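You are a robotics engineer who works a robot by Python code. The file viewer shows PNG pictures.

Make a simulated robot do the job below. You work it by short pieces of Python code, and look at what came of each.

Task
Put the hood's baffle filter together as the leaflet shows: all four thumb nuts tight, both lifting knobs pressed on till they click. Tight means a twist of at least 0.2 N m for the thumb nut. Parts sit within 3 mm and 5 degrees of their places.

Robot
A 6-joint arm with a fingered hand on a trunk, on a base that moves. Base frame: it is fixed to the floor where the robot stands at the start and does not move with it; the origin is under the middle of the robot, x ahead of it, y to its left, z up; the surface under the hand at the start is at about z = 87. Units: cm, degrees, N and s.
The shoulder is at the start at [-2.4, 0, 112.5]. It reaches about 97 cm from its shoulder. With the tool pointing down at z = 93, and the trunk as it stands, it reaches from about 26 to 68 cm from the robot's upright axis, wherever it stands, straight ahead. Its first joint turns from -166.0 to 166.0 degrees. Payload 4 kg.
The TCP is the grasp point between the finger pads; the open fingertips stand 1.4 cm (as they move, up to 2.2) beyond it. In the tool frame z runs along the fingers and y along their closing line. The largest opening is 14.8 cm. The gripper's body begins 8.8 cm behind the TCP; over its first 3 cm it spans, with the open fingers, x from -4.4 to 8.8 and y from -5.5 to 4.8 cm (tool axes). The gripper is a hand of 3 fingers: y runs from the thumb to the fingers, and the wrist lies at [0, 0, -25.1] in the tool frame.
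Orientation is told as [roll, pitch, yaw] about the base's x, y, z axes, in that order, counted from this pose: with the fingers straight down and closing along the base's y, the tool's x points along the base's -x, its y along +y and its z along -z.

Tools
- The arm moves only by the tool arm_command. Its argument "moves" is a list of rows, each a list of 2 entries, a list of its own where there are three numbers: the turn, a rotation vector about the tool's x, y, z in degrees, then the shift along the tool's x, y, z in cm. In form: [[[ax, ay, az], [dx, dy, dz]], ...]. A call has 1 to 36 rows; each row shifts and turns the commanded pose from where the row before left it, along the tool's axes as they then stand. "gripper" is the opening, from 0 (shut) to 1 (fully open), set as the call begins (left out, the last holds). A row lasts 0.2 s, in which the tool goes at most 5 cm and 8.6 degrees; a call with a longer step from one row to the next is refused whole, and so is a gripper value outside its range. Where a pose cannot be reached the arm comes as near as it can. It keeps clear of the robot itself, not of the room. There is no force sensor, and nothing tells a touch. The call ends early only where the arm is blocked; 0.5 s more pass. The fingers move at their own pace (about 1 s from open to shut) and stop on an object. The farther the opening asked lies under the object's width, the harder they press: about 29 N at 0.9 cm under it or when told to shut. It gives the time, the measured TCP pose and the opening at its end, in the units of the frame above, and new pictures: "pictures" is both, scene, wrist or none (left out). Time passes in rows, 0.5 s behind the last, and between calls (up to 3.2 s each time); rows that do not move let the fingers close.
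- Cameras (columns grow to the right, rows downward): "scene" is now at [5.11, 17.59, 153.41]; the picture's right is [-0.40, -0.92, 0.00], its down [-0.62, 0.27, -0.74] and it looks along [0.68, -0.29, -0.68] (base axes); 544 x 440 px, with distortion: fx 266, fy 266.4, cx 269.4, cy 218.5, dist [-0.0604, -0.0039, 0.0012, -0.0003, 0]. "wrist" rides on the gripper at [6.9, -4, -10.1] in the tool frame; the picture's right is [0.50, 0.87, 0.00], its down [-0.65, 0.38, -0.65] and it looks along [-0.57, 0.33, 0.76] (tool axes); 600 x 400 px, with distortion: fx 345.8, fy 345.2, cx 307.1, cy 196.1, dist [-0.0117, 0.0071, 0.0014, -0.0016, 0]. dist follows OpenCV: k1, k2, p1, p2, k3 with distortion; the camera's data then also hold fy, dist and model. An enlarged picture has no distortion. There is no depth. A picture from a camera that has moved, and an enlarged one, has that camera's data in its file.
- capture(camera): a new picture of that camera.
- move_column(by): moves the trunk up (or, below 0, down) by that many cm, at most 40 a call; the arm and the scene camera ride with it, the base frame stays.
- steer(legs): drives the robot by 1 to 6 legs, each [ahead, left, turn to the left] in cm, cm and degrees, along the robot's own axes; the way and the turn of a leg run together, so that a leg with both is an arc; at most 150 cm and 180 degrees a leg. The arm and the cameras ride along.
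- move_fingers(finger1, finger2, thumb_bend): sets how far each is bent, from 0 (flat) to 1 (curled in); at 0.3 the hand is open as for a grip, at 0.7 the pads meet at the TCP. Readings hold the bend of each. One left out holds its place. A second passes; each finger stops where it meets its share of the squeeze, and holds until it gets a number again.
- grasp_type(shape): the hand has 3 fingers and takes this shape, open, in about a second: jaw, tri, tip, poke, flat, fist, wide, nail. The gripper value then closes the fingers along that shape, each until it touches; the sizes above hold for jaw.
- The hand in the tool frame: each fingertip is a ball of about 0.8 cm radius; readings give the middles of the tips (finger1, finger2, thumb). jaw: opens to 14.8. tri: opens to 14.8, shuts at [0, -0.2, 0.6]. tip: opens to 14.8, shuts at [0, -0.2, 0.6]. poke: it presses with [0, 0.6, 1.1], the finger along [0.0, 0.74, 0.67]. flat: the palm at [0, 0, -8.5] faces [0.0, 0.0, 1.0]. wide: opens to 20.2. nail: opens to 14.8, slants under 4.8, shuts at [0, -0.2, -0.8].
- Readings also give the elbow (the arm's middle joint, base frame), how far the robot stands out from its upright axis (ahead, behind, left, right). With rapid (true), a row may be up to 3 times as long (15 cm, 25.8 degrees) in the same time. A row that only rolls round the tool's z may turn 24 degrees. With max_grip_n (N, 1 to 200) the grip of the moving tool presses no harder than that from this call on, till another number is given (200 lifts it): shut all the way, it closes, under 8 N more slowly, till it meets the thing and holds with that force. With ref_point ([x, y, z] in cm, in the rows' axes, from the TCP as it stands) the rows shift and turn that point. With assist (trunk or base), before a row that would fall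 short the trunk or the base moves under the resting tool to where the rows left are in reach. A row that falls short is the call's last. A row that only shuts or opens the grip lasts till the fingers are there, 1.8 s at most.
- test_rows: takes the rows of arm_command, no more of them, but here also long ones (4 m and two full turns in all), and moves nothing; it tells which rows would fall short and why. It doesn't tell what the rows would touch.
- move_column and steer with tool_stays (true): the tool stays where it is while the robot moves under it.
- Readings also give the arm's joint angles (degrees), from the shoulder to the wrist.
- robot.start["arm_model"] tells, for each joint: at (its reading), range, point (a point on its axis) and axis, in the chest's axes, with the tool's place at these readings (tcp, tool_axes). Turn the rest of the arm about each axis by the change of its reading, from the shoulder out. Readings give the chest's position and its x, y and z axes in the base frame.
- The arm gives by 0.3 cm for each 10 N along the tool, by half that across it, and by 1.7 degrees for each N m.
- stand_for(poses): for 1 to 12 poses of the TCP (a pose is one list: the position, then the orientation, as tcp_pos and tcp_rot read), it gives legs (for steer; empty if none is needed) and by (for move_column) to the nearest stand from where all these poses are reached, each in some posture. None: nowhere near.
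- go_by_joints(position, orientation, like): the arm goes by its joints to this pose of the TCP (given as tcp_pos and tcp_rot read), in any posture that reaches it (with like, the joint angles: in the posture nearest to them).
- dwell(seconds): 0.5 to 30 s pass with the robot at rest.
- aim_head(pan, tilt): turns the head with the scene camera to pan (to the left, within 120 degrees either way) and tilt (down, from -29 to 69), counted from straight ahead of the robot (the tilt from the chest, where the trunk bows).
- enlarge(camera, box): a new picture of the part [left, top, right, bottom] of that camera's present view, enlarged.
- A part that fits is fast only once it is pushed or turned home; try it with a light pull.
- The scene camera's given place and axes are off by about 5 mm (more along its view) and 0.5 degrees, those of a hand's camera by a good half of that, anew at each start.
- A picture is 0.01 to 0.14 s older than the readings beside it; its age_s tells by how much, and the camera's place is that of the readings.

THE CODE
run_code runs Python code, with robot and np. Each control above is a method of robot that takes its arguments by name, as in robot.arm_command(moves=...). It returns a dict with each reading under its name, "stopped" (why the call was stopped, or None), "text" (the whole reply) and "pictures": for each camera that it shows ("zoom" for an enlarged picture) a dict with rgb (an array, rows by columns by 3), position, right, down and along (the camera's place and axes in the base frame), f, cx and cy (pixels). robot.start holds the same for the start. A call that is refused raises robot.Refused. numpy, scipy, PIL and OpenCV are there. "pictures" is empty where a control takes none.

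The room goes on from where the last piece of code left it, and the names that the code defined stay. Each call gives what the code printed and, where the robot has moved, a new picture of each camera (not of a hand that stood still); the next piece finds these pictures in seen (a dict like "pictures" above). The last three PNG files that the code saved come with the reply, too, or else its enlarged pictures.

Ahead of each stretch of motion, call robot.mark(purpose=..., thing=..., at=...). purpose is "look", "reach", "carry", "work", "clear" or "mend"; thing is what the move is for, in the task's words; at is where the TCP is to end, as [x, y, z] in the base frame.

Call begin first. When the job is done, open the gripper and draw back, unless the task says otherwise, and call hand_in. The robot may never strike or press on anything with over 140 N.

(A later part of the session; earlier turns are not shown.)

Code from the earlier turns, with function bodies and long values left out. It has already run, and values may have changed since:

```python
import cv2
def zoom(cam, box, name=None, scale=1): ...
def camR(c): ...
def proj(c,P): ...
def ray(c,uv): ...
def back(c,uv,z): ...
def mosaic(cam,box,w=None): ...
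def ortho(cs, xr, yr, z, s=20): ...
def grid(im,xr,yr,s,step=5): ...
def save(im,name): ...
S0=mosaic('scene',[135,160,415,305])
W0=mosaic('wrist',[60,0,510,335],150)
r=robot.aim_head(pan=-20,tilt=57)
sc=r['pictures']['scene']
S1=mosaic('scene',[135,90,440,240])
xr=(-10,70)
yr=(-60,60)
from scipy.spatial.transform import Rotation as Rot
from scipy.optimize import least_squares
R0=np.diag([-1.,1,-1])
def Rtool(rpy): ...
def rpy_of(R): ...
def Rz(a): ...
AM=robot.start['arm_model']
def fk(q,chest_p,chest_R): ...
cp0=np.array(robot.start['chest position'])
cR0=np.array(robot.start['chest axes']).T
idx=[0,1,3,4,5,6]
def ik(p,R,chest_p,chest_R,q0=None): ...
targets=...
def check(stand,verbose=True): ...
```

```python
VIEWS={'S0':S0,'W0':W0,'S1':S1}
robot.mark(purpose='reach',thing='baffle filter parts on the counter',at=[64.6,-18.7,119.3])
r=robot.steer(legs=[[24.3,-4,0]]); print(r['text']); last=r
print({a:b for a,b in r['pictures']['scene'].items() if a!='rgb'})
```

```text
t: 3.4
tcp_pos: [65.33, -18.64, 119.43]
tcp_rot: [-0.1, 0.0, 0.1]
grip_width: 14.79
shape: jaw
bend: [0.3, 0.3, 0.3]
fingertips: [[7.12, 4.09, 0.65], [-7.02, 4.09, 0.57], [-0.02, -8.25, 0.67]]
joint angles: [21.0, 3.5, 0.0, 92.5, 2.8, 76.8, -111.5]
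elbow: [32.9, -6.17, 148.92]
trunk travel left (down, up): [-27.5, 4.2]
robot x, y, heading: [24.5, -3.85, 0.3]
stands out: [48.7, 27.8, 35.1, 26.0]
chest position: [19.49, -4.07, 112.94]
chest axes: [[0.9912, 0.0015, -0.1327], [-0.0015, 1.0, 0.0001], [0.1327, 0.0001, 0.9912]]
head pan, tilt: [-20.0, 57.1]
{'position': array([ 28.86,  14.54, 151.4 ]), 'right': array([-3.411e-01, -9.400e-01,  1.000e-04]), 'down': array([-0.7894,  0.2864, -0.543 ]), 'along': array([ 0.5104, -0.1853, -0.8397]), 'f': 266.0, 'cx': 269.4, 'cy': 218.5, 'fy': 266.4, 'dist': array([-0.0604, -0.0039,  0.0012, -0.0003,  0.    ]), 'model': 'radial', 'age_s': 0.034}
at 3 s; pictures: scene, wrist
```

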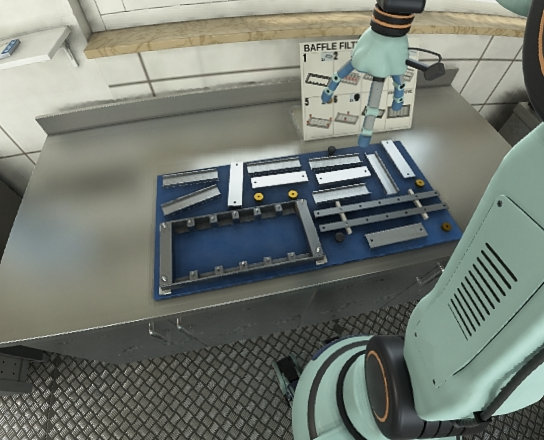

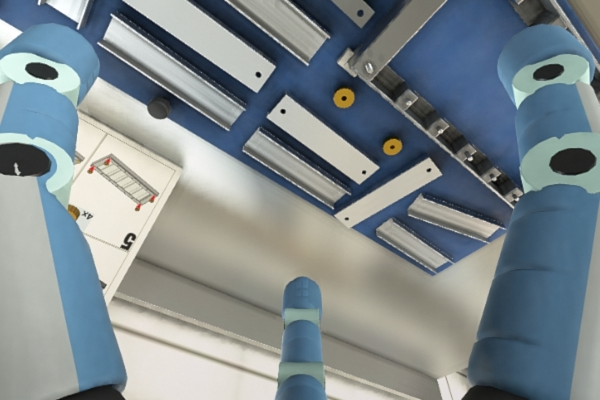

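```python
S2=mosaic('scene',[150,135,470,305]); W2=mosaic('wrist',[90,0,540,280],120)
VIEWS.update(S2=S2,W2=W2)
xr=(40,96);yr=(-58,38)
save(grid(ortho(S2,xr,yr,89,15),xr,yr,15),'a.png')
save(grid(ortho(W2,xr,yr,89,15),xr,yr,15),'b.png')
zoom('scene',[295,30,425,145],'c.png',2)
print(S2[0]['position'],W2[0]['position'],W2[0]['right'],W2[0]['down'],W2[0]['along'])
print(S1[0]['position'],S1[0]['along'])
```

```text
[ 28.86  14.54 151.4 ] [ 58.33 -22.41 129.44] [-5.004e-01  8.658e-01 -2.000e-04] [0.6543 0.3784 0.6548] [ 0.567   0.3275 -0.7558]
[  3.98  18.54 151.4 ] [ 0.5107 -0.1862 -0.8394]
at 3 s; pictures: a.png, b.png, c.png
```

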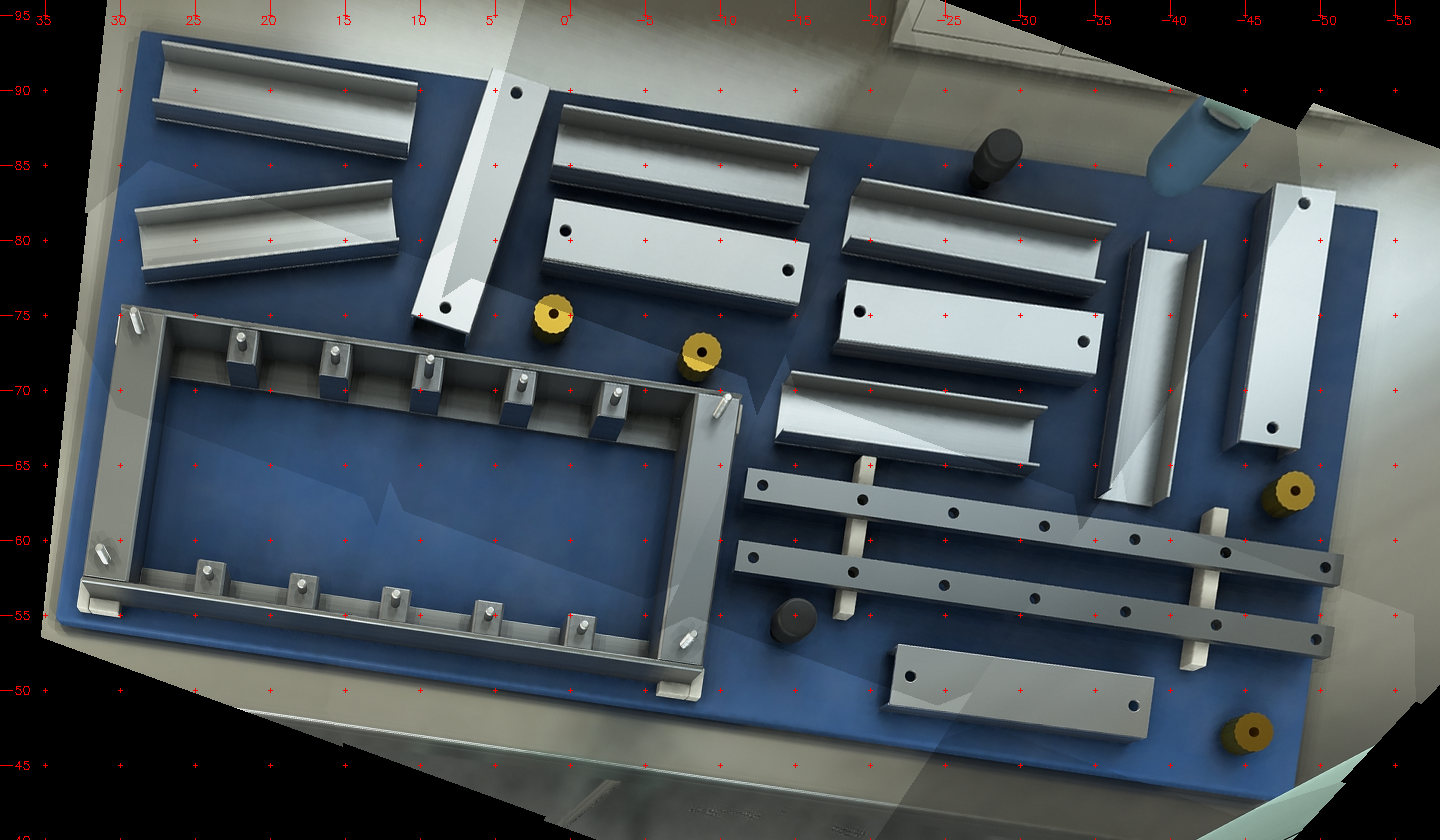

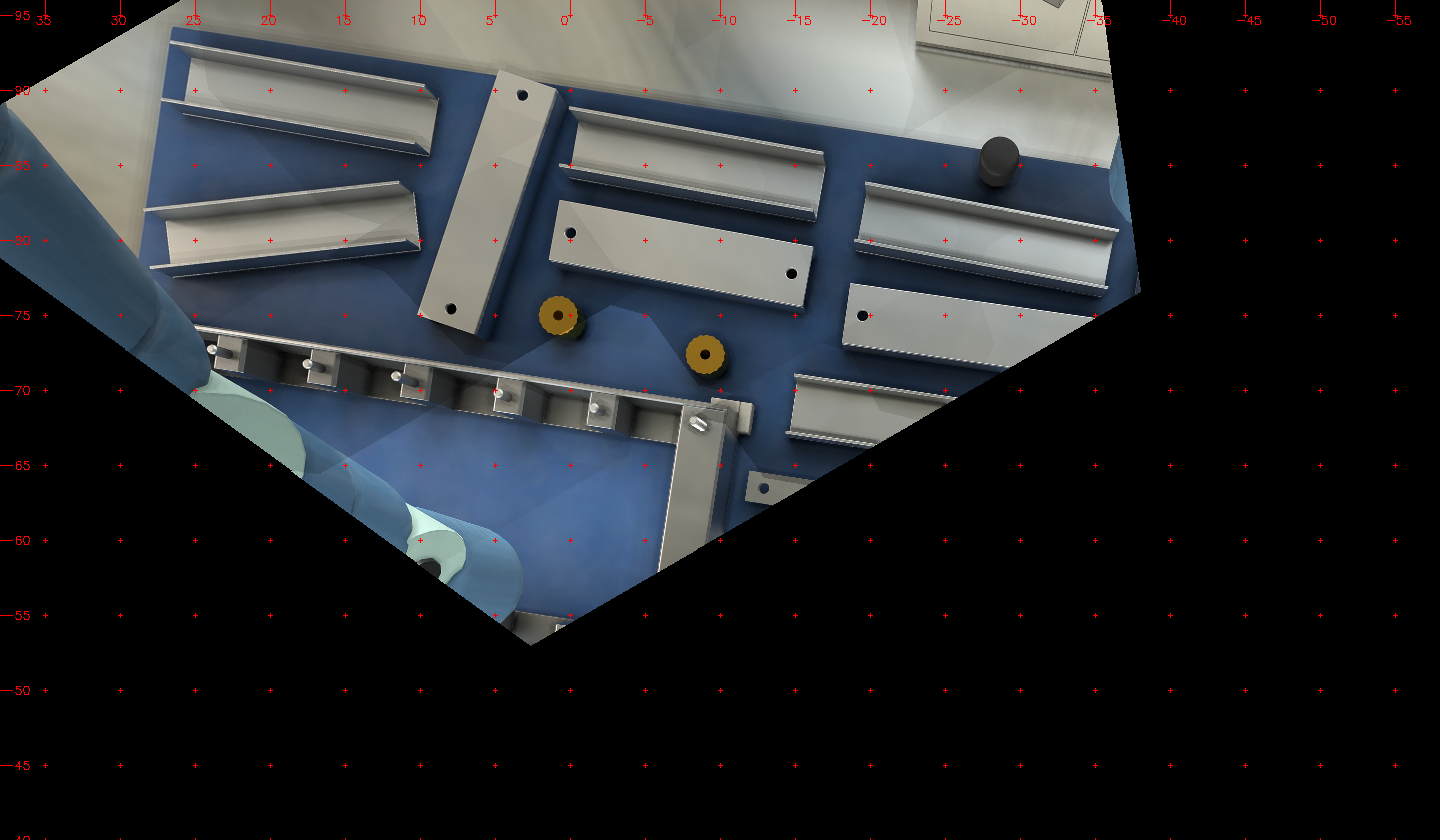

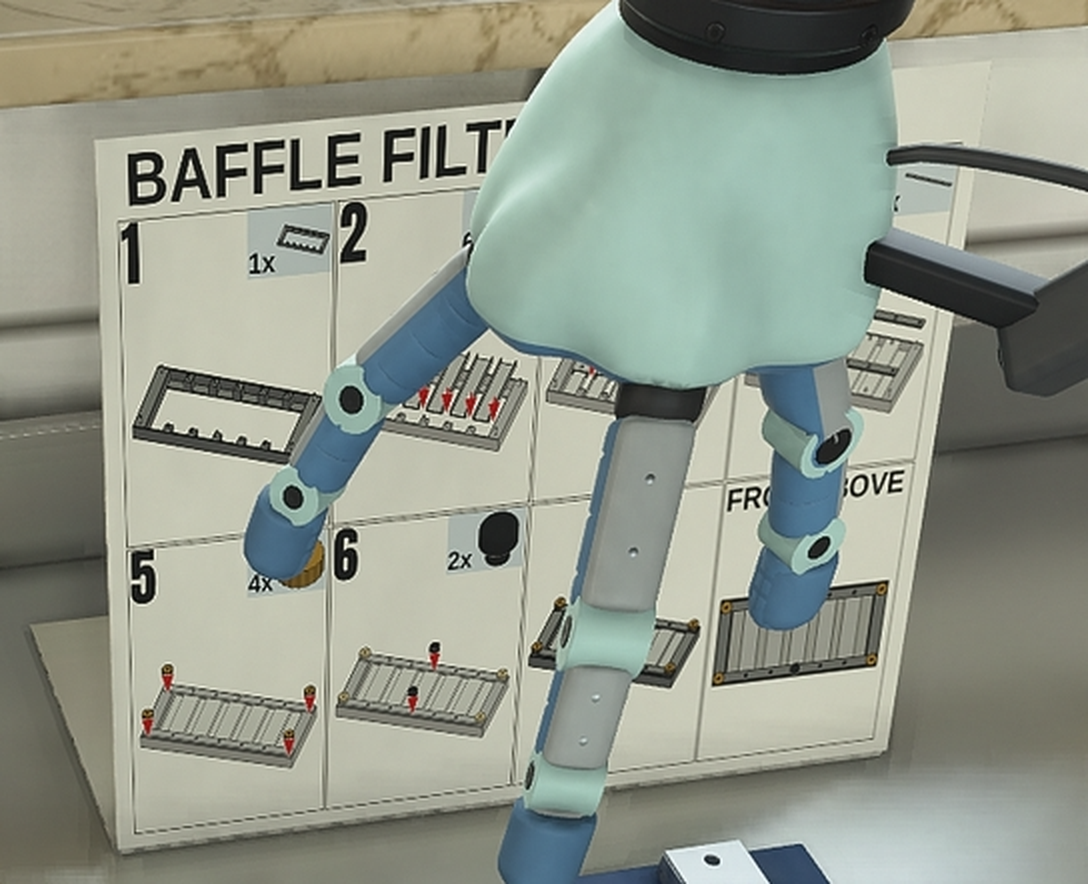

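```python
from scipy.ndimage import map_coordinates, gaussian_filter
def best_tile(tiles,P,margin=0):
    b=None;bm=margin
    for c in tiles:
        if (np.asarray(P)-c['position'])@c['along']<=0: continue
        u,v=proj(c,P)[0];H,W=c['rgb'].shape[:2]; m=min(u,W-u,v,H-v)
        if m>bm: bm=m;b=c
    return b
def patch(c,P,half=1.0,s=60):
    return ortho([c],(P[0]-half,P[0]+half),(P[1]-half,P[1]+half),P[2],s)
def find_hole(c,P,r=0.36,search=0.75,sign=1,s=60):
    half=search+r+0.25
    im=patch(c,P,half,s); g=gaussian_filter(im.astype(float).mean(2),1.0)
    n=int((r+0.2)*s); yy,xx=np.mgrid[-n:n+1,-n:n+1]; rr=np.hypot(xx,yy)/s
    k=np.where(rr<r,-1.,0); ring=(rr>r)&(rr<r+0.18); k[ring]=(rr<r).sum()/ring.sum()
    resp=cv2.filter2D(g,-1,sign*k/np.abs(k).sum()*2); N=g.shape[0]
    Y,X=np.mgrid[:N,:g.shape[1]]; resp[np.hypot(X-half*s,Y-half*s)>search*s]=-1e9
    cy,cx=np.unravel_index(resp.argmax(),resp.shape); sc_=resp.max(); cx=float(cx);cy=float(cy);R=r*s
    for it in range(3):
        ang=np.linspace(0,2*np.pi,48,endpoint=False); rad=np.arange(R-0.13*s,R+0.13*s,0.25)
        v=map_coordinates(g,[cy+np.outer(np.sin(ang),rad),cx+np.outer(np.cos(ang),rad)],order=1)
        d=sign*np.gradient(v,axis=1); w=np.clip(d-0.5*d.max(1,keepdims=True),0,None)+1e-9; re=(w*rad).sum(1)/w.sum(1)
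        px=cx+re*np.cos(ang);py=cy+re*np.sin(ang)
        f=least_squares(lambda p:np.hypot(px-p[0],py-p[1])-p[2],[cx,cy,R],loss='soft_l1',f_scale=0.5); cx,cy,R=f.x
    Q=np.array([P[0]+half-cy/s,P[1]+half-cx/s,P[2]])
    vis=im.copy(); cv2.circle(vis,(int(cx*16),int(cy*16)),int(R*16),(255,0,0),1,cv2.LINE_AA,4)
    return Q,R/s,sc_,np.std(f.fun)/s,vis
px2=lambda u,v,z=89:np.array([96-v/15,38-u/15,z])
H0={}
for i,p in enumerate([(762,485),(862,499),(953,512),(1044,526),(1135,539),(1225,552),(1325,567)]): H0['sf%d'%i]=px2(*p)
for i,p in enumerate([(753,557),(853,572),(944,585),(1035,598),(1125,611),(1216,625),(1316,639)]): H0['sn%d'%i]=px2(*p)
for k,p in dict(U1a=(516,92),U1b=(445,307),U2a=(565,230),U2b=(788,270),U3a=(860,311),U3b=(1083,341),U4a=(910,676),U4b=(1133,705),U5a=(1304,203),U5b=(1272,427),N1=(553,313),N2=(702,352),N3=(1295,490),N4=(1254,732)).items(): H0[k]=px2(*p)
OBS={}  # (view,name) -> ray in nominal camera frame
def addobs(vn,name,c,Q):
    q=camR(c)@(Q-c['position']); OBS[(vn,name)]=q[:2]/q[2]
rows=[]
for vn,T in VIEWS.items():
    row=[]
    for k,P in H0.items():
        c=best_tile(T,P,15); vis=np.zeros((50,50,3),np.uint8)
        if c is not None:
            Q,R,s_,e,v=find_hole(c,P)
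            ok=s_>25 and e<0.025 and 0.28<R<0.42
            vis=cv2.resize(v,(50,50),interpolation=cv2.INTER_AREA)
            if ok: addobs(vn,k,c,Q)
            else: cv2.line(vis,(0,0),(15,15),(255,0,0),2)
            if vn in('S2','W2'): print(vn,k,Q.round(2),round(R,3),round(s_),round(e,3))
        row.append(vis)
    rows.append(np.hstack(row))
save(np.vstack(rows),'a.png')
```

```text
S2 sf0 [ 63.68 -12.81  89.  ] 0.37 112 0.004
S2 sf1 [ 62.71 -19.48  89.  ] 0.369 122 0.004
S2 sf2 [ 61.83 -25.54  89.  ] 0.369 111 0.005
S2 sf3 [ 60.95 -31.6   89.  ] 0.369 101 0.004
S2 sf4 [ 60.06 -37.63  89.  ] 0.368 92 0.004
S2 sf5 [ 59.19 -43.68  89.  ] 0.364 93 0.004
S2 sf6 [ 58.2  -50.33  89.  ] 0.367 72 0.005
S2 sn0 [ 58.86 -12.19  89.  ] 0.37 90 0.004
S2 sn1 [ 57.89 -18.86  89.  ] 0.368 99 0.004
S2 sn2 [ 57.01 -24.92  89.  ] 0.369 82 0.005
S2 sn3 [ 56.12 -30.95  89.  ] 0.366 80 0.006
S2 sn4 [ 55.24 -37.01  89.  ] 0.368 70 0.006
S2 sn5 [ 54.36 -43.05  89.  ] 0.365 68 0.004
S2 sn6 [ 53.39 -49.71  89.  ] 0.369 61 0.004
S2 U1a [89.84  3.6  89.  ] 0.402 136 0.01
S2 U1b [75.52  8.34 89.  ] 0.391 175 0.009
S2 U2a [80.66  0.33 89.  ] 0.4 158 0.008
S2 U2b [ 78.03 -14.52  89.  ] 0.403 152 0.009
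S2 U3a [ 75.28 -19.29  89.  ] 0.401 166 0.007
S2 U3b [ 73.26 -34.21  89.  ] 0.401 145 0.013
S2 U4a [ 50.95 -22.67  89.  ] 0.369 115 0.014
S2 U4b [ 48.97 -37.56  89.  ] 0.359 88 0.015
S2 U5a [ 82.47 -48.93  89.  ] 0.392 141 0.02
S2 U5b [ 67.51 -46.8   89.  ] 0.385 151 0.016
S2 N1 [75.12  1.11 89.  ] 0.335 122 0.005
S2 N2 [72.55 -8.77 89.  ] 0.334 95 0.004
S2 N3 [ 63.31 -48.34  89.  ] 0.334 75 0.003
S2 N4 [ 47.23 -45.57  89.  ] 0.337 42 0.004
W2 sf0 [ 63.49 -12.89  89.  ] 0.356 68 0.011
W2 U1a [89.7   3.21 89.  ] 0.373 125 0.013
W2 U1b [75.44  7.96 89.  ] 0.364 121 0.017
W2 U2a [ 8.051e+01 -2.000e-02  8.900e+01] 0.358 117 0.014
W2 U2b [ 77.77 -14.76  89.  ] 0.35 143 0.013
W2 U3a [ 74.98 -19.48  89.  ] 0.357 127 0.01
W2 N1 [75.    0.81 89.  ] 0.334 57 0.002
W2 N2 [72.4  -8.98 89.  ] 0.333 71 0.002
at 3 s; pictures: a.png
```

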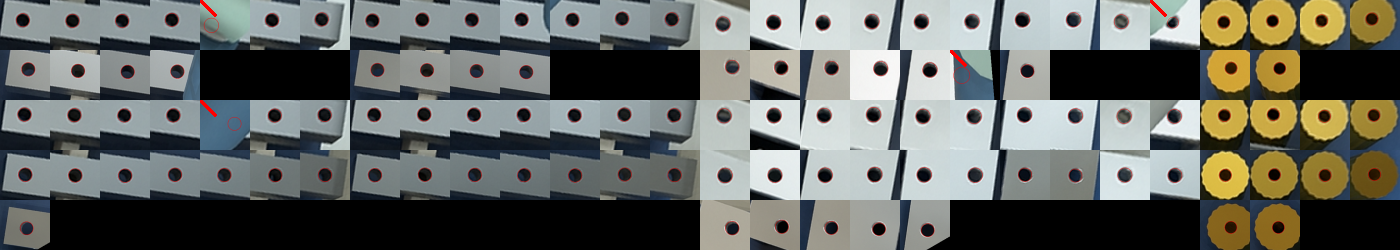

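```python
zoom('scene',[155,215,245,298],'a.png',2)
zoom('scene',[240,195,330,275],'b.png',2)
zoom('wrist',[330,20,480,170],'c.png',2)
```

```text
at 3 s; pictures: a.png, b.png, c.png
```

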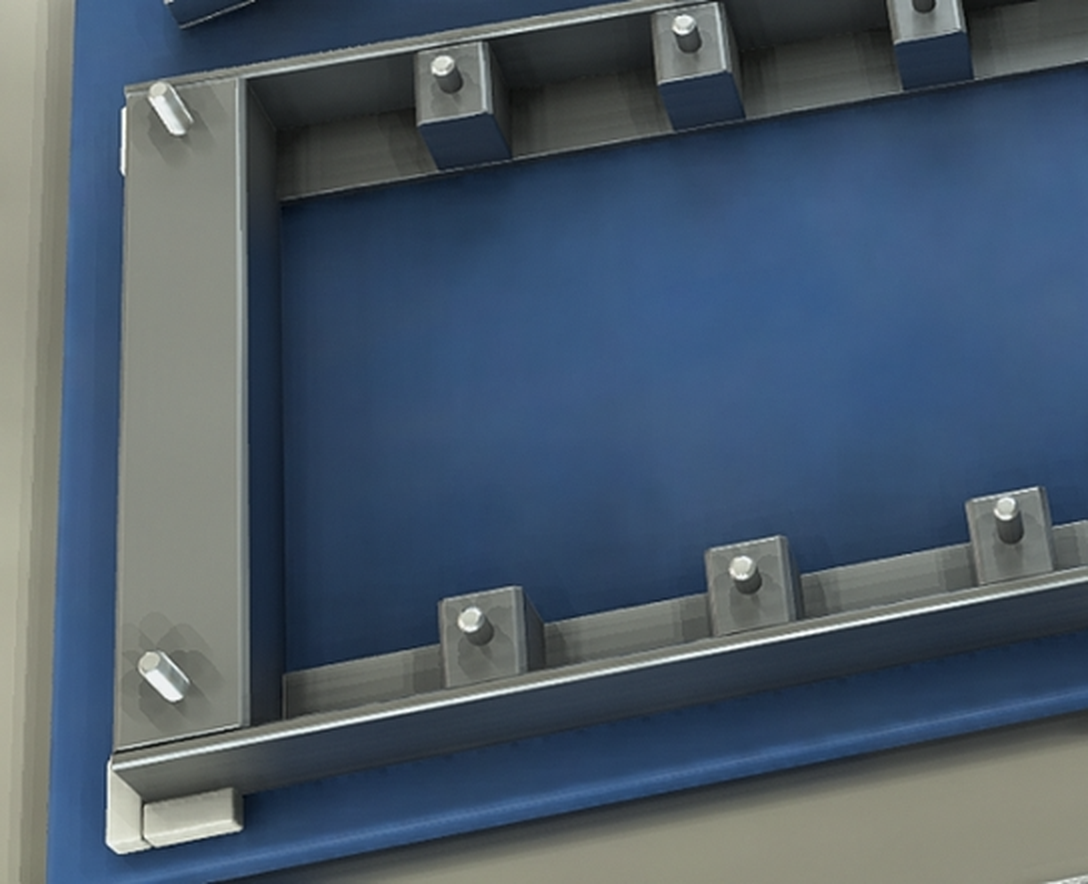

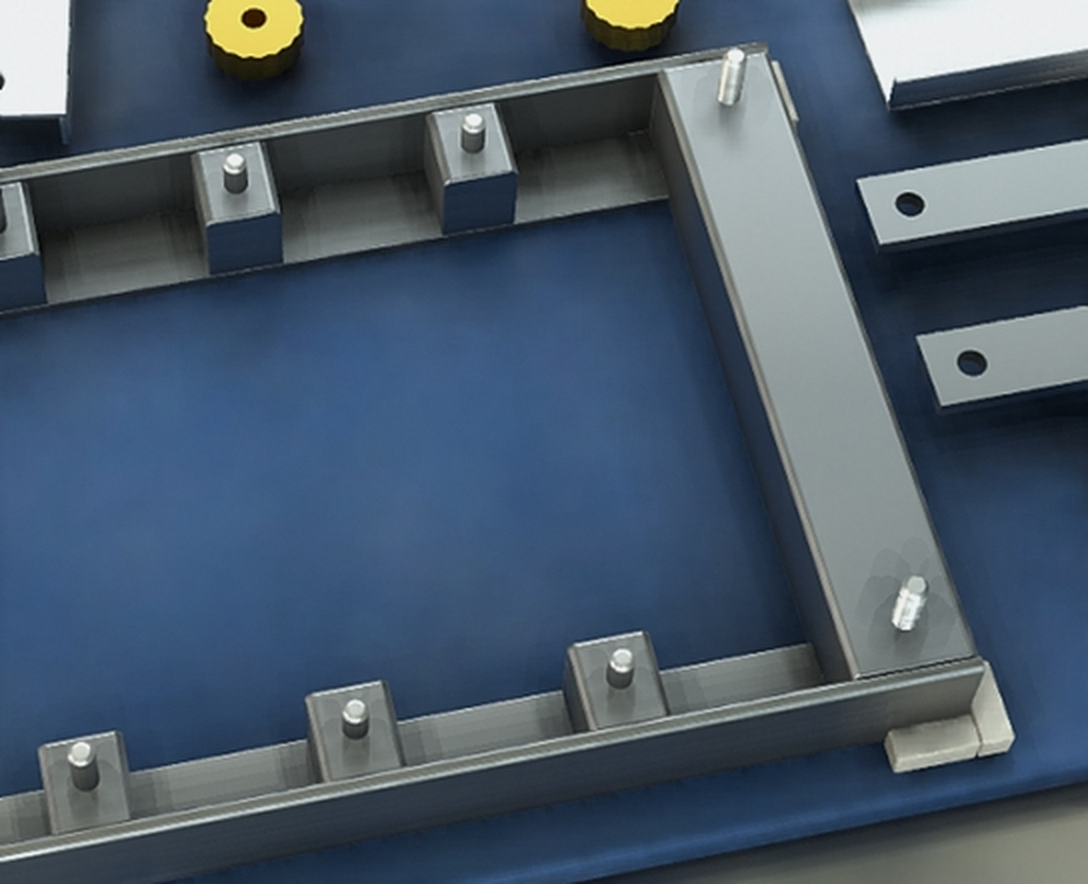

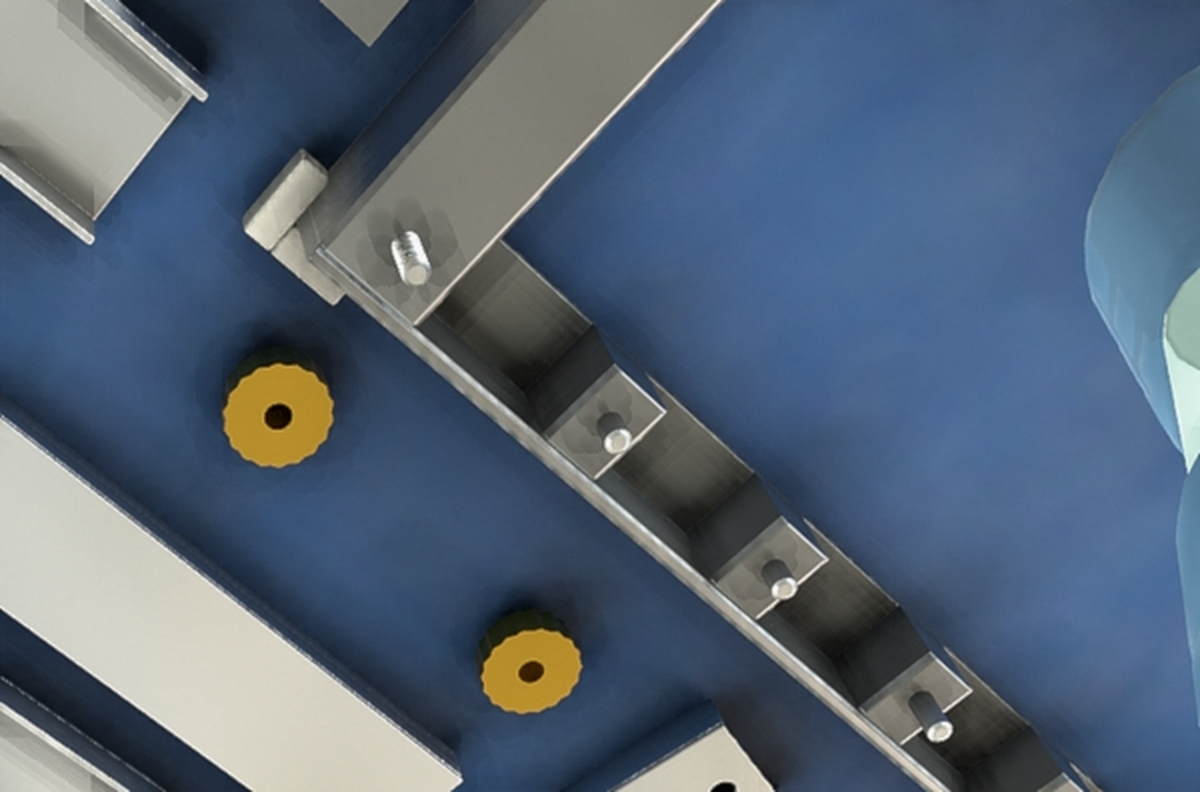

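```python
from scipy.sparse import lil_matrix
CAL={'S':np.zeros(6),'W':np.zeros(6)}; VD={}; PTS={k:v.copy() for k,v in H0.items()}
def corr_pose(pos,R,d):
    # d: shift (cm, camera axes), rotvec (deg, camera axes)
    return pos+R.T@d[:3], Rot.from_rotvec(d[3:],degrees=True).as_matrix().T@R
def nomR(c):
    u,_,vt=np.linalg.svd(camR(c)); return u@vt
def fixcam(c,kind,vn=None):
    d=CAL[kind]+(VD.get(vn,np.zeros(6)))
    p,R=corr_pose(c['position'],nomR(c),d); o=dict(c); o.update(position=p,right=R[0],down=R[1],along=R[2]); return o
def FV(vn): return [fixcam(c,vn[0],vn) for c in VIEWS[vn]]
WT={}
def BA(extra=None,verbose=True):
    vns=sorted({v for v,_ in OBS}); cnt={}
    for v,n in OBS: cnt[n]=cnt.get(n,0)+1
    names=sorted(n for n in cnt if cnt[n]>=2); obs=[(v,n) for v,n in OBS if n in names]
    vi={v:i for i,v in enumerate(vns)}; ni={n:i for i,n in enumerate(names)}
    ov=np.array([vi[v] for v,n in obs]); on=np.array([ni[n] for v,n in obs]); oq=np.array([OBS[o] for o in obs])
    ow=np.array([WT.get((v,n),0.03 if n[0]=='U' else 0.015) for v,n in obs])
    P0=np.array([VIEWS[v][0]['position'] for v in vns]); RR=np.array([nomR(VIEWS[v][0]) for v in vns]); kind=np.array([0 if v[0]=='S' else 1 for v in vns])
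    x0=np.r_[CAL['S'],CAL['W'],np.concatenate([VD.get(v,np.zeros(6)) for v in vns]),np.concatenate([PTS[n] for n in names])]
    nv=len(vns)
    def res(x):
        cal=x[:12].reshape(2,6); vd=x[12:12+6*nv].reshape(nv,6); P=x[12+6*nv:].reshape(-1,3)
        d=cal[kind]+vd; pos=P0+np.einsum('vji,vj->vi',RR,d[:,:3]); R=np.einsum('vji,vjk->vik',Rot.from_rotvec(d[:,3:],degrees=True).as_matrix(),RR)
        q=np.einsum('oij,oj->oi',R[ov],P[on]-pos[ov])
        e=(q[:,:2]-oq*q[:,2:])/ow[:,None]; e=np.sign(e)*np.sqrt(2*(np.sqrt(1+e*e)-1))
        pri=np.r_[cal[0]/[.4,.4,.7,.4,.4,.4],cal[1]/[.25,.25,.35,.25,.25,.25],(vd/[.05,.05,.05,.06,.06,.06]).ravel()]
        ex=extra({n:P[i] for n,i in ni.items()}) if extra else []
        return np.r_[e.ravel(),pri,ex]
    s=least_squares(res,x0,method='lm',max_nfev=20000); x=s.x
    CAL['S']=x[:6];CAL['W']=x[6:12]
    for v,i in vi.items(): VD[v]=x[12+6*i:18+6*i]
    for n,i in ni.items(): PTS[n]=x[12+6*nv+3*i:15+6*nv+3*i]
    cov=np.linalg.pinv(s.jac.T@s.jac); sd=np.sqrt(np.diag(cov))
    if verbose:
        print('rms',np.sqrt(np.mean(s.fun[:2*len(obs)]**2)).round(2),'n',len(obs))
        print('S',CAL['S'].round(2),sd[:6].round(2));print('W',CAL['W'].round(2),sd[6:12].round(2)); print('pt sd',np.median(sd[12+6*nv:].reshape(-1,3),0).round(3))
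        e=np.abs(s.fun[:2*len(obs)]).reshape(-1,2).max(1); print('outliers',[(obs[i],e[i].round(1)) for i in np.where(e>2.5)[0]])
    return s
np.set_printoptions(suppress=True,precision=3,linewidth=160)
def flat(P):
    out=[]
    for grp in (['sf%d'%i for i in range(7)]+['sn%d'%i for i in range(7)],['U%d%s'%(i,a) for i in range(1,6) for a in 'ab'],['N1','N2','N3','N4']):
        z=np.array([P[n][2] for n in grp if n in P]); out+=list((z-z.mean())/0.02)
    return out
s=BA(flat)
for k,v in PTS.items(): print(k,v.round(2))
for v in VD: print(v,VD[v].round(2))
```

```text
rms 0.31 n 104
S [ 0.22 -0.15  0.67  0.    0.25  0.25] [0.23 0.19 0.24 0.09 0.1  0.1 ]
W [ 0.03  0.13 -0.14  0.19  0.26  0.06] [0.2  0.2  0.24 0.1  0.12 0.11]
pt sd [0.245 0.243 0.228]
outliers []
sf0 [ 63.16 -12.92  89.82]
sf1 [ 62.17 -19.44  89.82]
sf2 [ 61.28 -25.37  89.83]
sf3 [ 60.38 -31.3   89.82]
sf4 [ 60.07 -37.67  89.  ]
sf5 [ 58.59 -43.16  89.82]
sf6 [ 57.59 -49.68  89.83]
sn0 [ 58.44 -12.28  89.82]
sn1 [ 57.45 -18.81  89.82]
sn2 [ 56.56 -24.74  89.83]
sn3 [ 55.67 -30.67  89.83]
sn4 [ 54.77 -36.59  89.83]
sn5 [ 53.87 -42.52  89.82]
sn6 [ 52.89 -49.05  89.83]
U1a [88.93  3.   89.73]
U1b [74.93  7.72 89.73]
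U2a [79.92 -0.16 89.73]
U2b [ 77.27 -14.71  89.73]
U3a [ 74.53 -19.38  89.73]
U3b [ 72.48 -34.02  89.73]
U4a [ 50.68 -22.57  89.73]
U4b [ 48.67 -37.2   89.73]
U5a [ 81.44 -48.53  89.73]
U5b [ 66.79 -46.36  89.73]
N1 [74.49  0.64 89.74]
N2 [71.94 -9.04 89.74]
N3 [ 62.65 -47.83  89.74]
N4 [ 46.89 -45.03  89.74]
S0 [-0.    0.   -0.02  0.   -0.    0.01]
S1 [ 0.01  0.01  0.02  0.01 -0.01 -0.  ]
S2 [-0.   -0.02  0.01 -0.01  0.01 -0.  ]
W0 [-0.    0.    0.02  0.01 -0.    0.01]
W2 [ 0.    0.   -0.02 -0.    0.02 -0.01]
at 3 s; pictures: none, as the robot has not moved
```

```python
def tri(rays):
    A=np.zeros((3,3));b=np.zeros(3)
    for p,d in rays:
        M=np.eye(3)-np.outer(d,d);A+=M;b+=M@p
    return np.linalg.solve(A,b)
def obsray(vn,q):
    c=fixcam(VIEWS[vn][0],vn[0],vn); d=camR(c).T@np.r_[q,1]; return c['position'],d/np.linalg.norm(d)
def nomq(vn,Q):
    c=VIEWS[vn][0]; q=camR(c)@(Q-c['position']); return q[:2]/q[2]
pn=['pf1','pf2','pf3','pf4','pf5','pn1','pn2','pn3','pn4','pn5','pf0','pf6','pn0','pn6']
a=[(241,342),(335,355),(430,360),(523,379),(617,393),(207,570),(301,584),(395,595),(489,611),(584,625),(134,312),(727,397),(100,548),(692,634)]
b=[(213,319),(310,333),(400,341),(502,363),(598,378),(179,557),(275,572),(364,581),(467,601),(562,616),(92,289),(701,380),(57,532),(665,624)]
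for n,p,q in zip(pn,a,b):
    PTS[n]=tri([obsray('S2',nomq('S2',px2(*p))),obsray('W0',nomq('W0',px2(*q)))]); print(n,PTS[n].round(2))
rows=[]
for vn in VIEWS:
    T=FV(vn); row=[]
    for n in pn:
        c=best_tile(T,PTS[n],10); v=np.zeros((100,100,3),np.uint8)
        if c is not None:
            v=patch(c,PTS[n],0.625,80); cv2.circle(v,(50,50),20,(255,0,0),1,cv2.LINE_AA)
        row.append(v[:100,:100])
    rows.append(np.hstack(row))
save(np.vstack(rows),'a.png')
```

```text
pf1 [71.2  20.77 92.09]
pf2 [70.41 14.86 92.01]
pf3 [69.59  8.96 92.5 ]
pf4 [68.76  3.05 91.95]
pf5 [67.87 -2.88 91.92]
pn1 [56.77 23.03 92.03]
pn2 [55.88 17.13 91.98]
pn3 [55.   11.23 92.45]
pn4 [54.15  5.28 91.88]
pn5 [53.18 -0.67 91.99]
pf0 [72.4  27.33 92.86]
pf6 [67.01 -9.46 92.76]
pn0 [57.78 29.53 92.85]
pn6 [52.35 -7.25 92.62]
at 3 s; pictures: a.png
```

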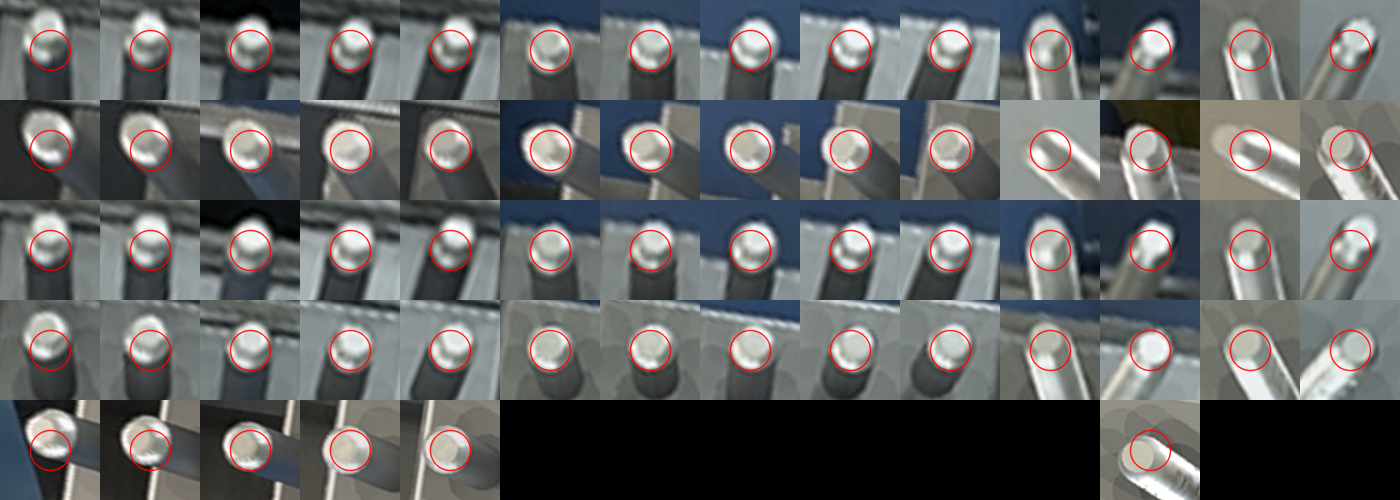

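```python
def plane(cs,o,ex,ey,xr,yr,s=40):
    # picture right = ex, picture up = ey
    xs=np.arange(xr[0],xr[1],1/s); ys=np.arange(yr[1],yr[0],-1/s)
    X,Y=np.meshgrid(xs,ys); P=np.asarray(o)+X.ravel()[:,None]*np.asarray(ex)+Y.ravel()[:,None]*np.asarray(ey)
    out=np.zeros(X.shape+(3,),np.uint8); best=np.zeros(X.shape)
    for c in cs:
        uv=proj(c,P).astype(np.float32); u=uv[:,0].reshape(X.shape); v=uv[:,1].reshape(X.shape)
        H,W=c['rgb'].shape[:2]
        m=np.minimum(np.minimum(u,W-1-u),np.minimum(v,H-1-v))
        m[(((P-c['position'])@c['along'])<=0).reshape(X.shape)]=-1
        if (m>best).any():
            im=cv2.remap(c['rgb'],u,v,cv2.INTER_CUBIC); sel=m>best; out[sel]=im[sel]; best[sel]=m[sel]
    return out
FR=dict(c=np.array([62.36,10.05]),th=-8.4)
def F2B(P):
    P=np.asarray(P,float); return P@Rz(FR['th']).T+np.r_[FR['c'],0]
def B2F(P): return (np.asarray(P,float)-np.r_[FR['c'],0])@Rz(FR['th'])
def box_edges(x0,x1,y0,y1,z0,z1,top_only=False):
    c=[(x0,y0),(x1,y0),(x1,y1),(x0,y1)]; E=[]
    for i in range(4):
        E.append(((*c[i],z1),(*c[(i+1)%4],z1)))
        if not top_only: E.append(((*c[i],z0),(*c[(i+1)%4],z0))); E.append(((*c[i],z0),(*c[i],z1)))
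    return E
def circ(c,r,n=20):
    a=np.linspace(0,2*np.pi,n+1); p=np.c_[c[0]+r*np.cos(a),c[1]+r*np.sin(a),np.full(n+1,c[2])]; return [(p[i],p[i+1]) for i in range(n)]
G=dict(z0=88.1,zl=88.3,zp=91.1,zb=91.25,zr=91.5,zt=92.1,zc=92.6,zs=93.05,pw=0.9,pi=6.3,wi=8.6,wo=8.8,ui=17.1,uo=19.8)
def frame_edges():
    g=G;E=[]
    for sg in(-1,1):
        E+=box_edges(sg*g['wi'],sg*g['wo'],-g['uo'],g['uo'],g['z0'],g['zr'],True)
        E+=box_edges(-g['wi'],g['wi'],sg*g['ui'],sg*g['uo'],g['z0'],g['zb'])
        for u in(-12,-6,0,6,12):
            E+=box_edges(sg*g['pi'],sg*g['wi'],u-g['pw'],u+g['pw'],g['zl'],g['zp'])
            E+=circ((sg*7.4,u,g['zc'] if u==0 else g['zt']),0.17)+circ((sg*7.4,u,g['zp']),0.25)
        for u in(-18.6,18.6): E+=circ((sg*7.4,u,g['zs']),0.17)+circ((sg*7.4,u,g['zb']),0.25)
    return F2B(np.array(E,float))
def overlay_plane(cs,E,z,wr,ur,s=50,col=(255,0,0)):
    R=Rz(FR['th']); o=np.r_[FR['c'],z]; im=plane(cs,o,-R[:,1],R[:,0],(-ur[1],-ur[0]),wr,s)
    if E is not None:
        p=cs[0]['position']; P=np.asarray(E).reshape(-1,3); Q=B2F(p+(P-p)*((z-p[2])/(P[:,2]-p[2]))[:,None])
        uv=np.c_[(ur[1]-Q[:,1])*s,(wr[1]-Q[:,0])*s].reshape(-1,2,2); ov=im.copy()
        for a,b in uv: cv2.line(ov,tuple((a*16).astype(int).tolist()),tuple((b*16).astype(int).tolist()),col,1,cv2.LINE_AA,4)
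        im=cv2.addWeighted(ov,0.7,im,0.3,0)
    return im
def show_frame(vn,name,ur=(-21,0),s=65):
    T=FV(vn);E=frame_edges()
    save(np.vstack([overlay_plane(T,E,91.1,(2.5,10.5),ur,s),overlay_plane(T,E,91.1,(-11,-5),ur,s)]),name)
show_frame('S2','a.png');show_frame('W0','b.png');show_frame('W2','c.png')
```

```text
at 3 s; pictures: a.png, b.png, c.png
```

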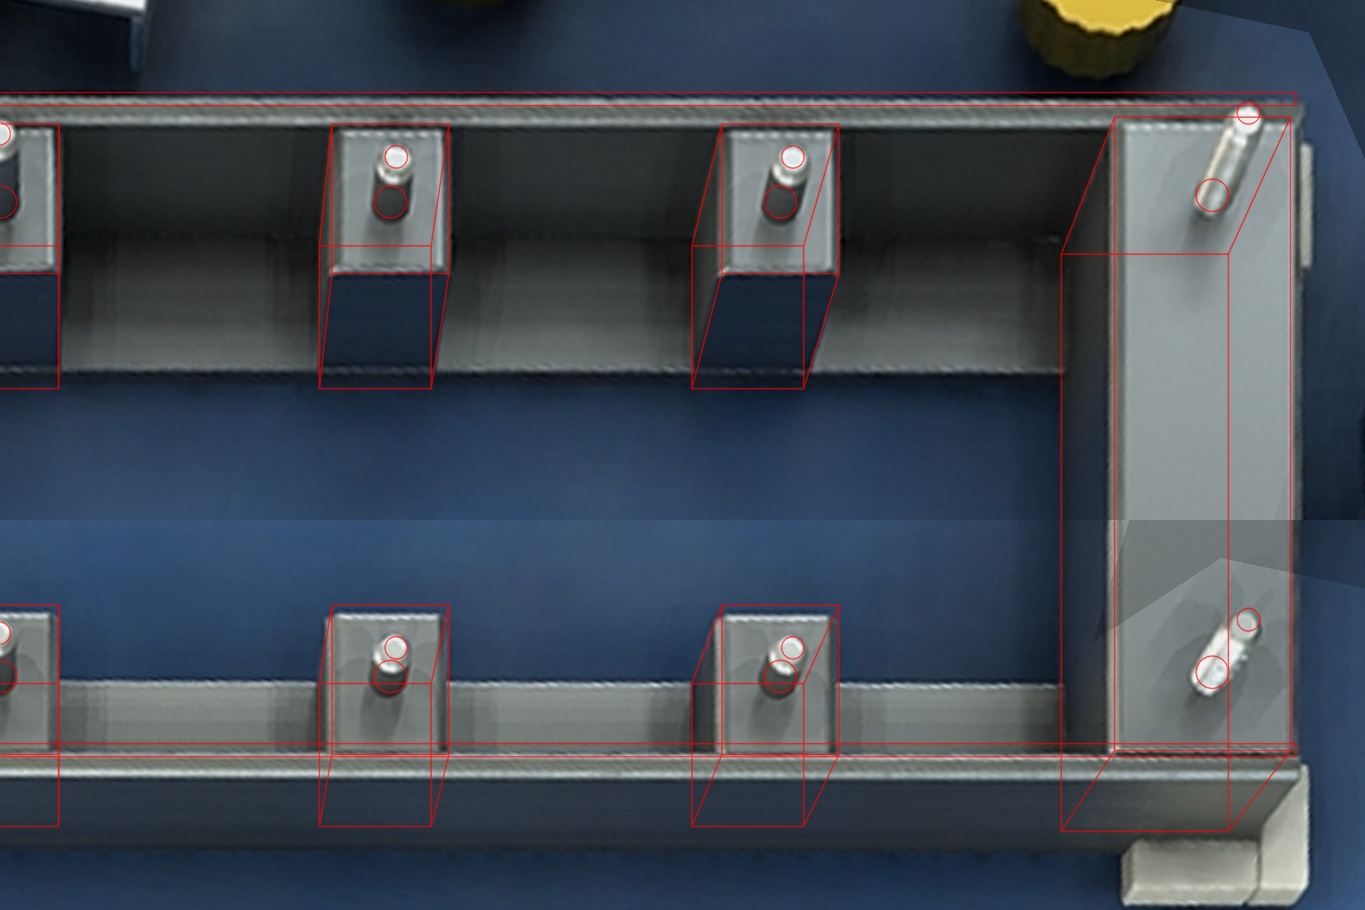

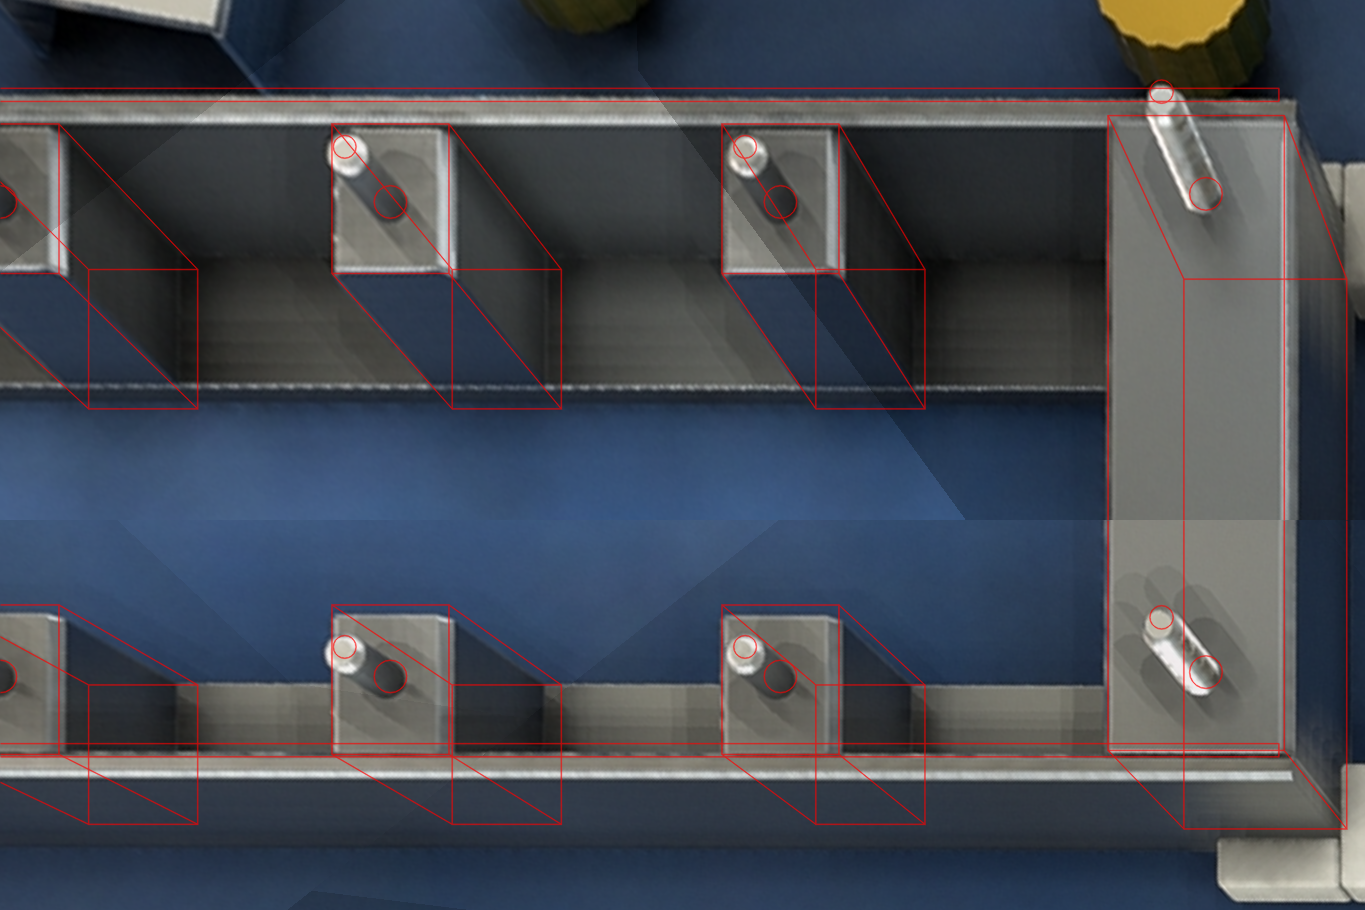

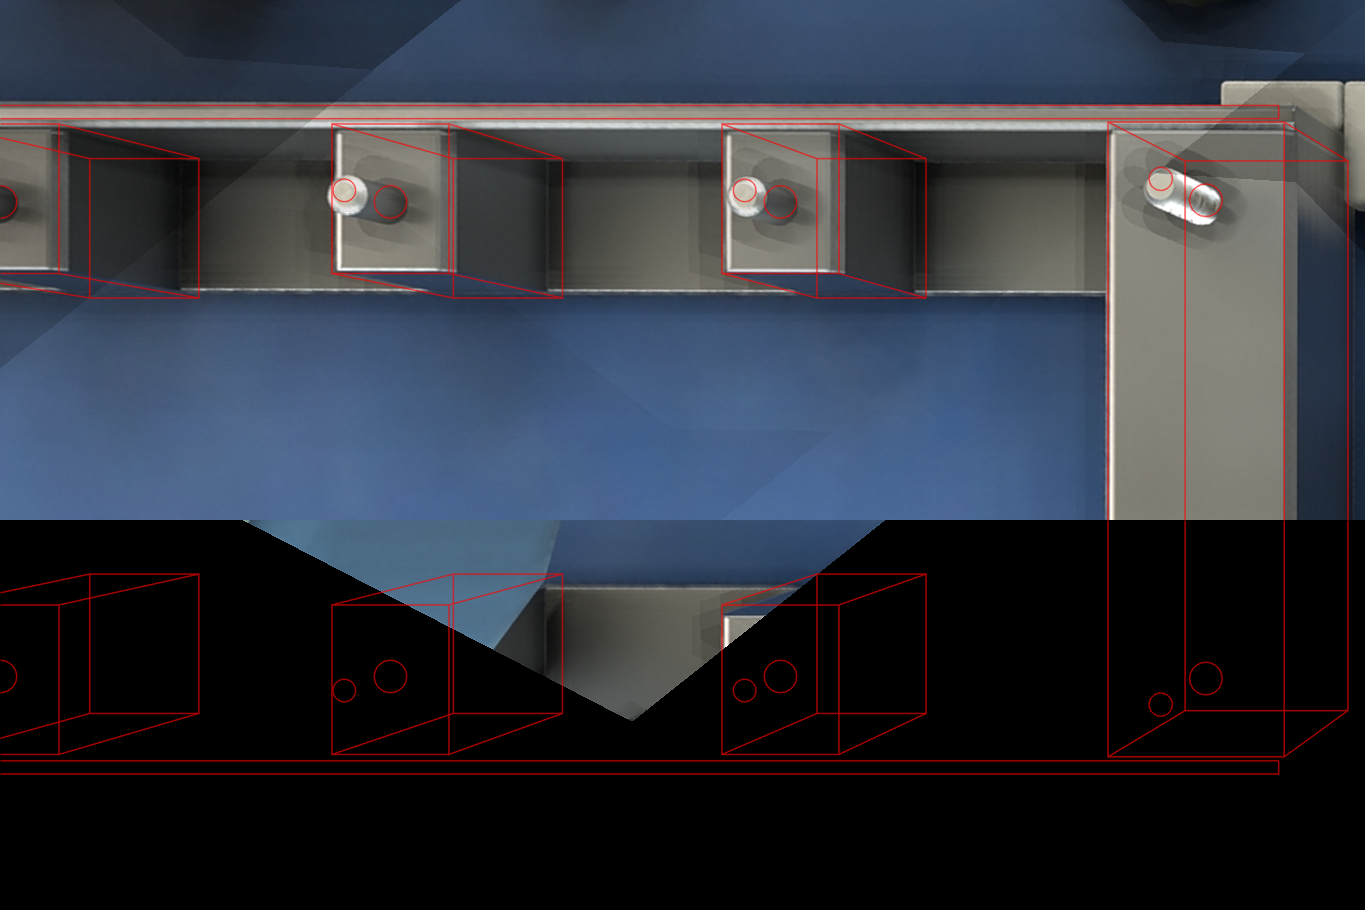

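```python
FR['c']=FR['c']+Rz(FR['th'])[:2,:2]@[-0.06,-0.01]
G.update(z0=88.25,zl=88.55,zp=91.03,zb=91.2,zr=91.2,zt=92.1,zc=92.6,zs=93.0,pi=6.38,wi=8.6,wo=8.92,uo=19.95)
show_frame('S2','a.png',(0,21));show_frame('W0','b.png',(0,21))
def chan_edges(c,yaw,up=True,L=16.8,W=3.9,H=1.5,t=0.15,z0=None):
    z0=G['z0'] if z0 is None else z0
    pr=[(-W/2,H),(-W/2,0),(W/2,0),(W/2,H),(W/2-t,H),(W/2-t,t),(-W/2+t,t),(-W/2+t,H)]
    if not up: pr=[(y,H-z) for y,z in pr]
    E=[]
    for i in range(8):
        a=pr[i];b=pr[(i+1)%8]
        for x in(-L/2,L/2): E.append(((x,*a),(x,*b)))
        E.append(((-L/2,*a),(L/2,*a)))
    if not up: E+=circ((7.4,0,H),0.36)+circ((-7.4,0,H),0.36)
    return np.array(E,float)@Rz(yaw).T+np.r_[c[:2],z0]
def show_part(cs,E,c,yaw,z,xr=(-10,10),yr=(-3.5,3.5),s=50):
    R=Rz(yaw); o=np.r_[c[:2],z]; im=plane(cs,o,R[:,0],R[:,1],xr,yr,s)
    if E is None: return im
    p=cs[0]['position']; P=np.asarray(E).reshape(-1,3); Q=(p+(P-p)*((z-p[2])/(P[:,2]-p[2]))[:,None]-o)@R
    uv=np.c_[(Q[:,0]-xr[0])*s,(yr[1]-Q[:,1])*s].reshape(-1,2,2); ov=im.copy()
    for a,b in uv: cv2.line(ov,tuple((a*16).astype(int).tolist()),tuple((b*16).astype(int).tolist()),(255,0,0),1,cv2.LINE_AA,4)
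    return cv2.addWeighted(ov,0.6,im,0.4,0)
def s2pt(u,v,z):
    p,d=obsray('S2',nomq('S2',px2(u,v))); return p+d*(z-p[2])/d[2]
Lc={'L1':[(162,42),(417,84),(409,141),(153,100)],'L2':[(135,209),(391,181),(398,239),(142,268)],'L3':[(564,106),(819,149),(809,206),(553,164)],'L4':[(862,179),(1116,224),(1105,282),(851,237)],'L5':[(792,372),(1047,407),(1039,465),(783,430)],'L6':[(1111,489),(1147,233),(1205,241),(1169,497)]}
LP={}
for k,v in Lc.items():
    P=np.array([s2pt(*p,89.74) for p in v]); d=(P[1]-P[0]+P[2]-P[3])/2
    LP[k]=[P.mean(0),np.degrees(np.arctan2(d[1],d[0]))]; print(k,LP[k],np.linalg.norm(d),np.linalg.norm(P[3]-P[0]+P[2]-P[1])/2)
k='L3'
save(np.vstack([show_part(FV(vn),chan_edges(*LP[k]),*LP[k],89.74,s=65,yr=(-2.8,2.8)) for vn in('S2','W2')]),'c.png')
```

```text
L1 [array([89.04 , 18.067, 89.74 ]), np.float64(-99.50181655464216)] 16.903544643139668 3.795376054500254
L2 [array([80.396, 19.346, 89.74 ]), np.float64(-83.94005394754151)] 16.82731506373776 3.846435851428339
L3 [array([84.699, -8.114, 89.74 ]), np.float64(-99.7199688572414)] 16.93424707878903 3.81910675059325
L4 [array([ 79.751, -27.532,  89.74 ]), np.float64(-100.32381808800635)] 16.880418138182325 3.859048331748257
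L5 [array([ 67.485, -22.995,  89.74 ]), np.float64(-98.09624991073284)] 16.876140983670833 3.832288303426267
L6 [array([ 70.899, -38.905,  89.74 ]), np.float64(-8.336963349281094)] 16.905064198822572 3.8339126829122785
at 3 s; pictures: a.png, b.png, c.png
```

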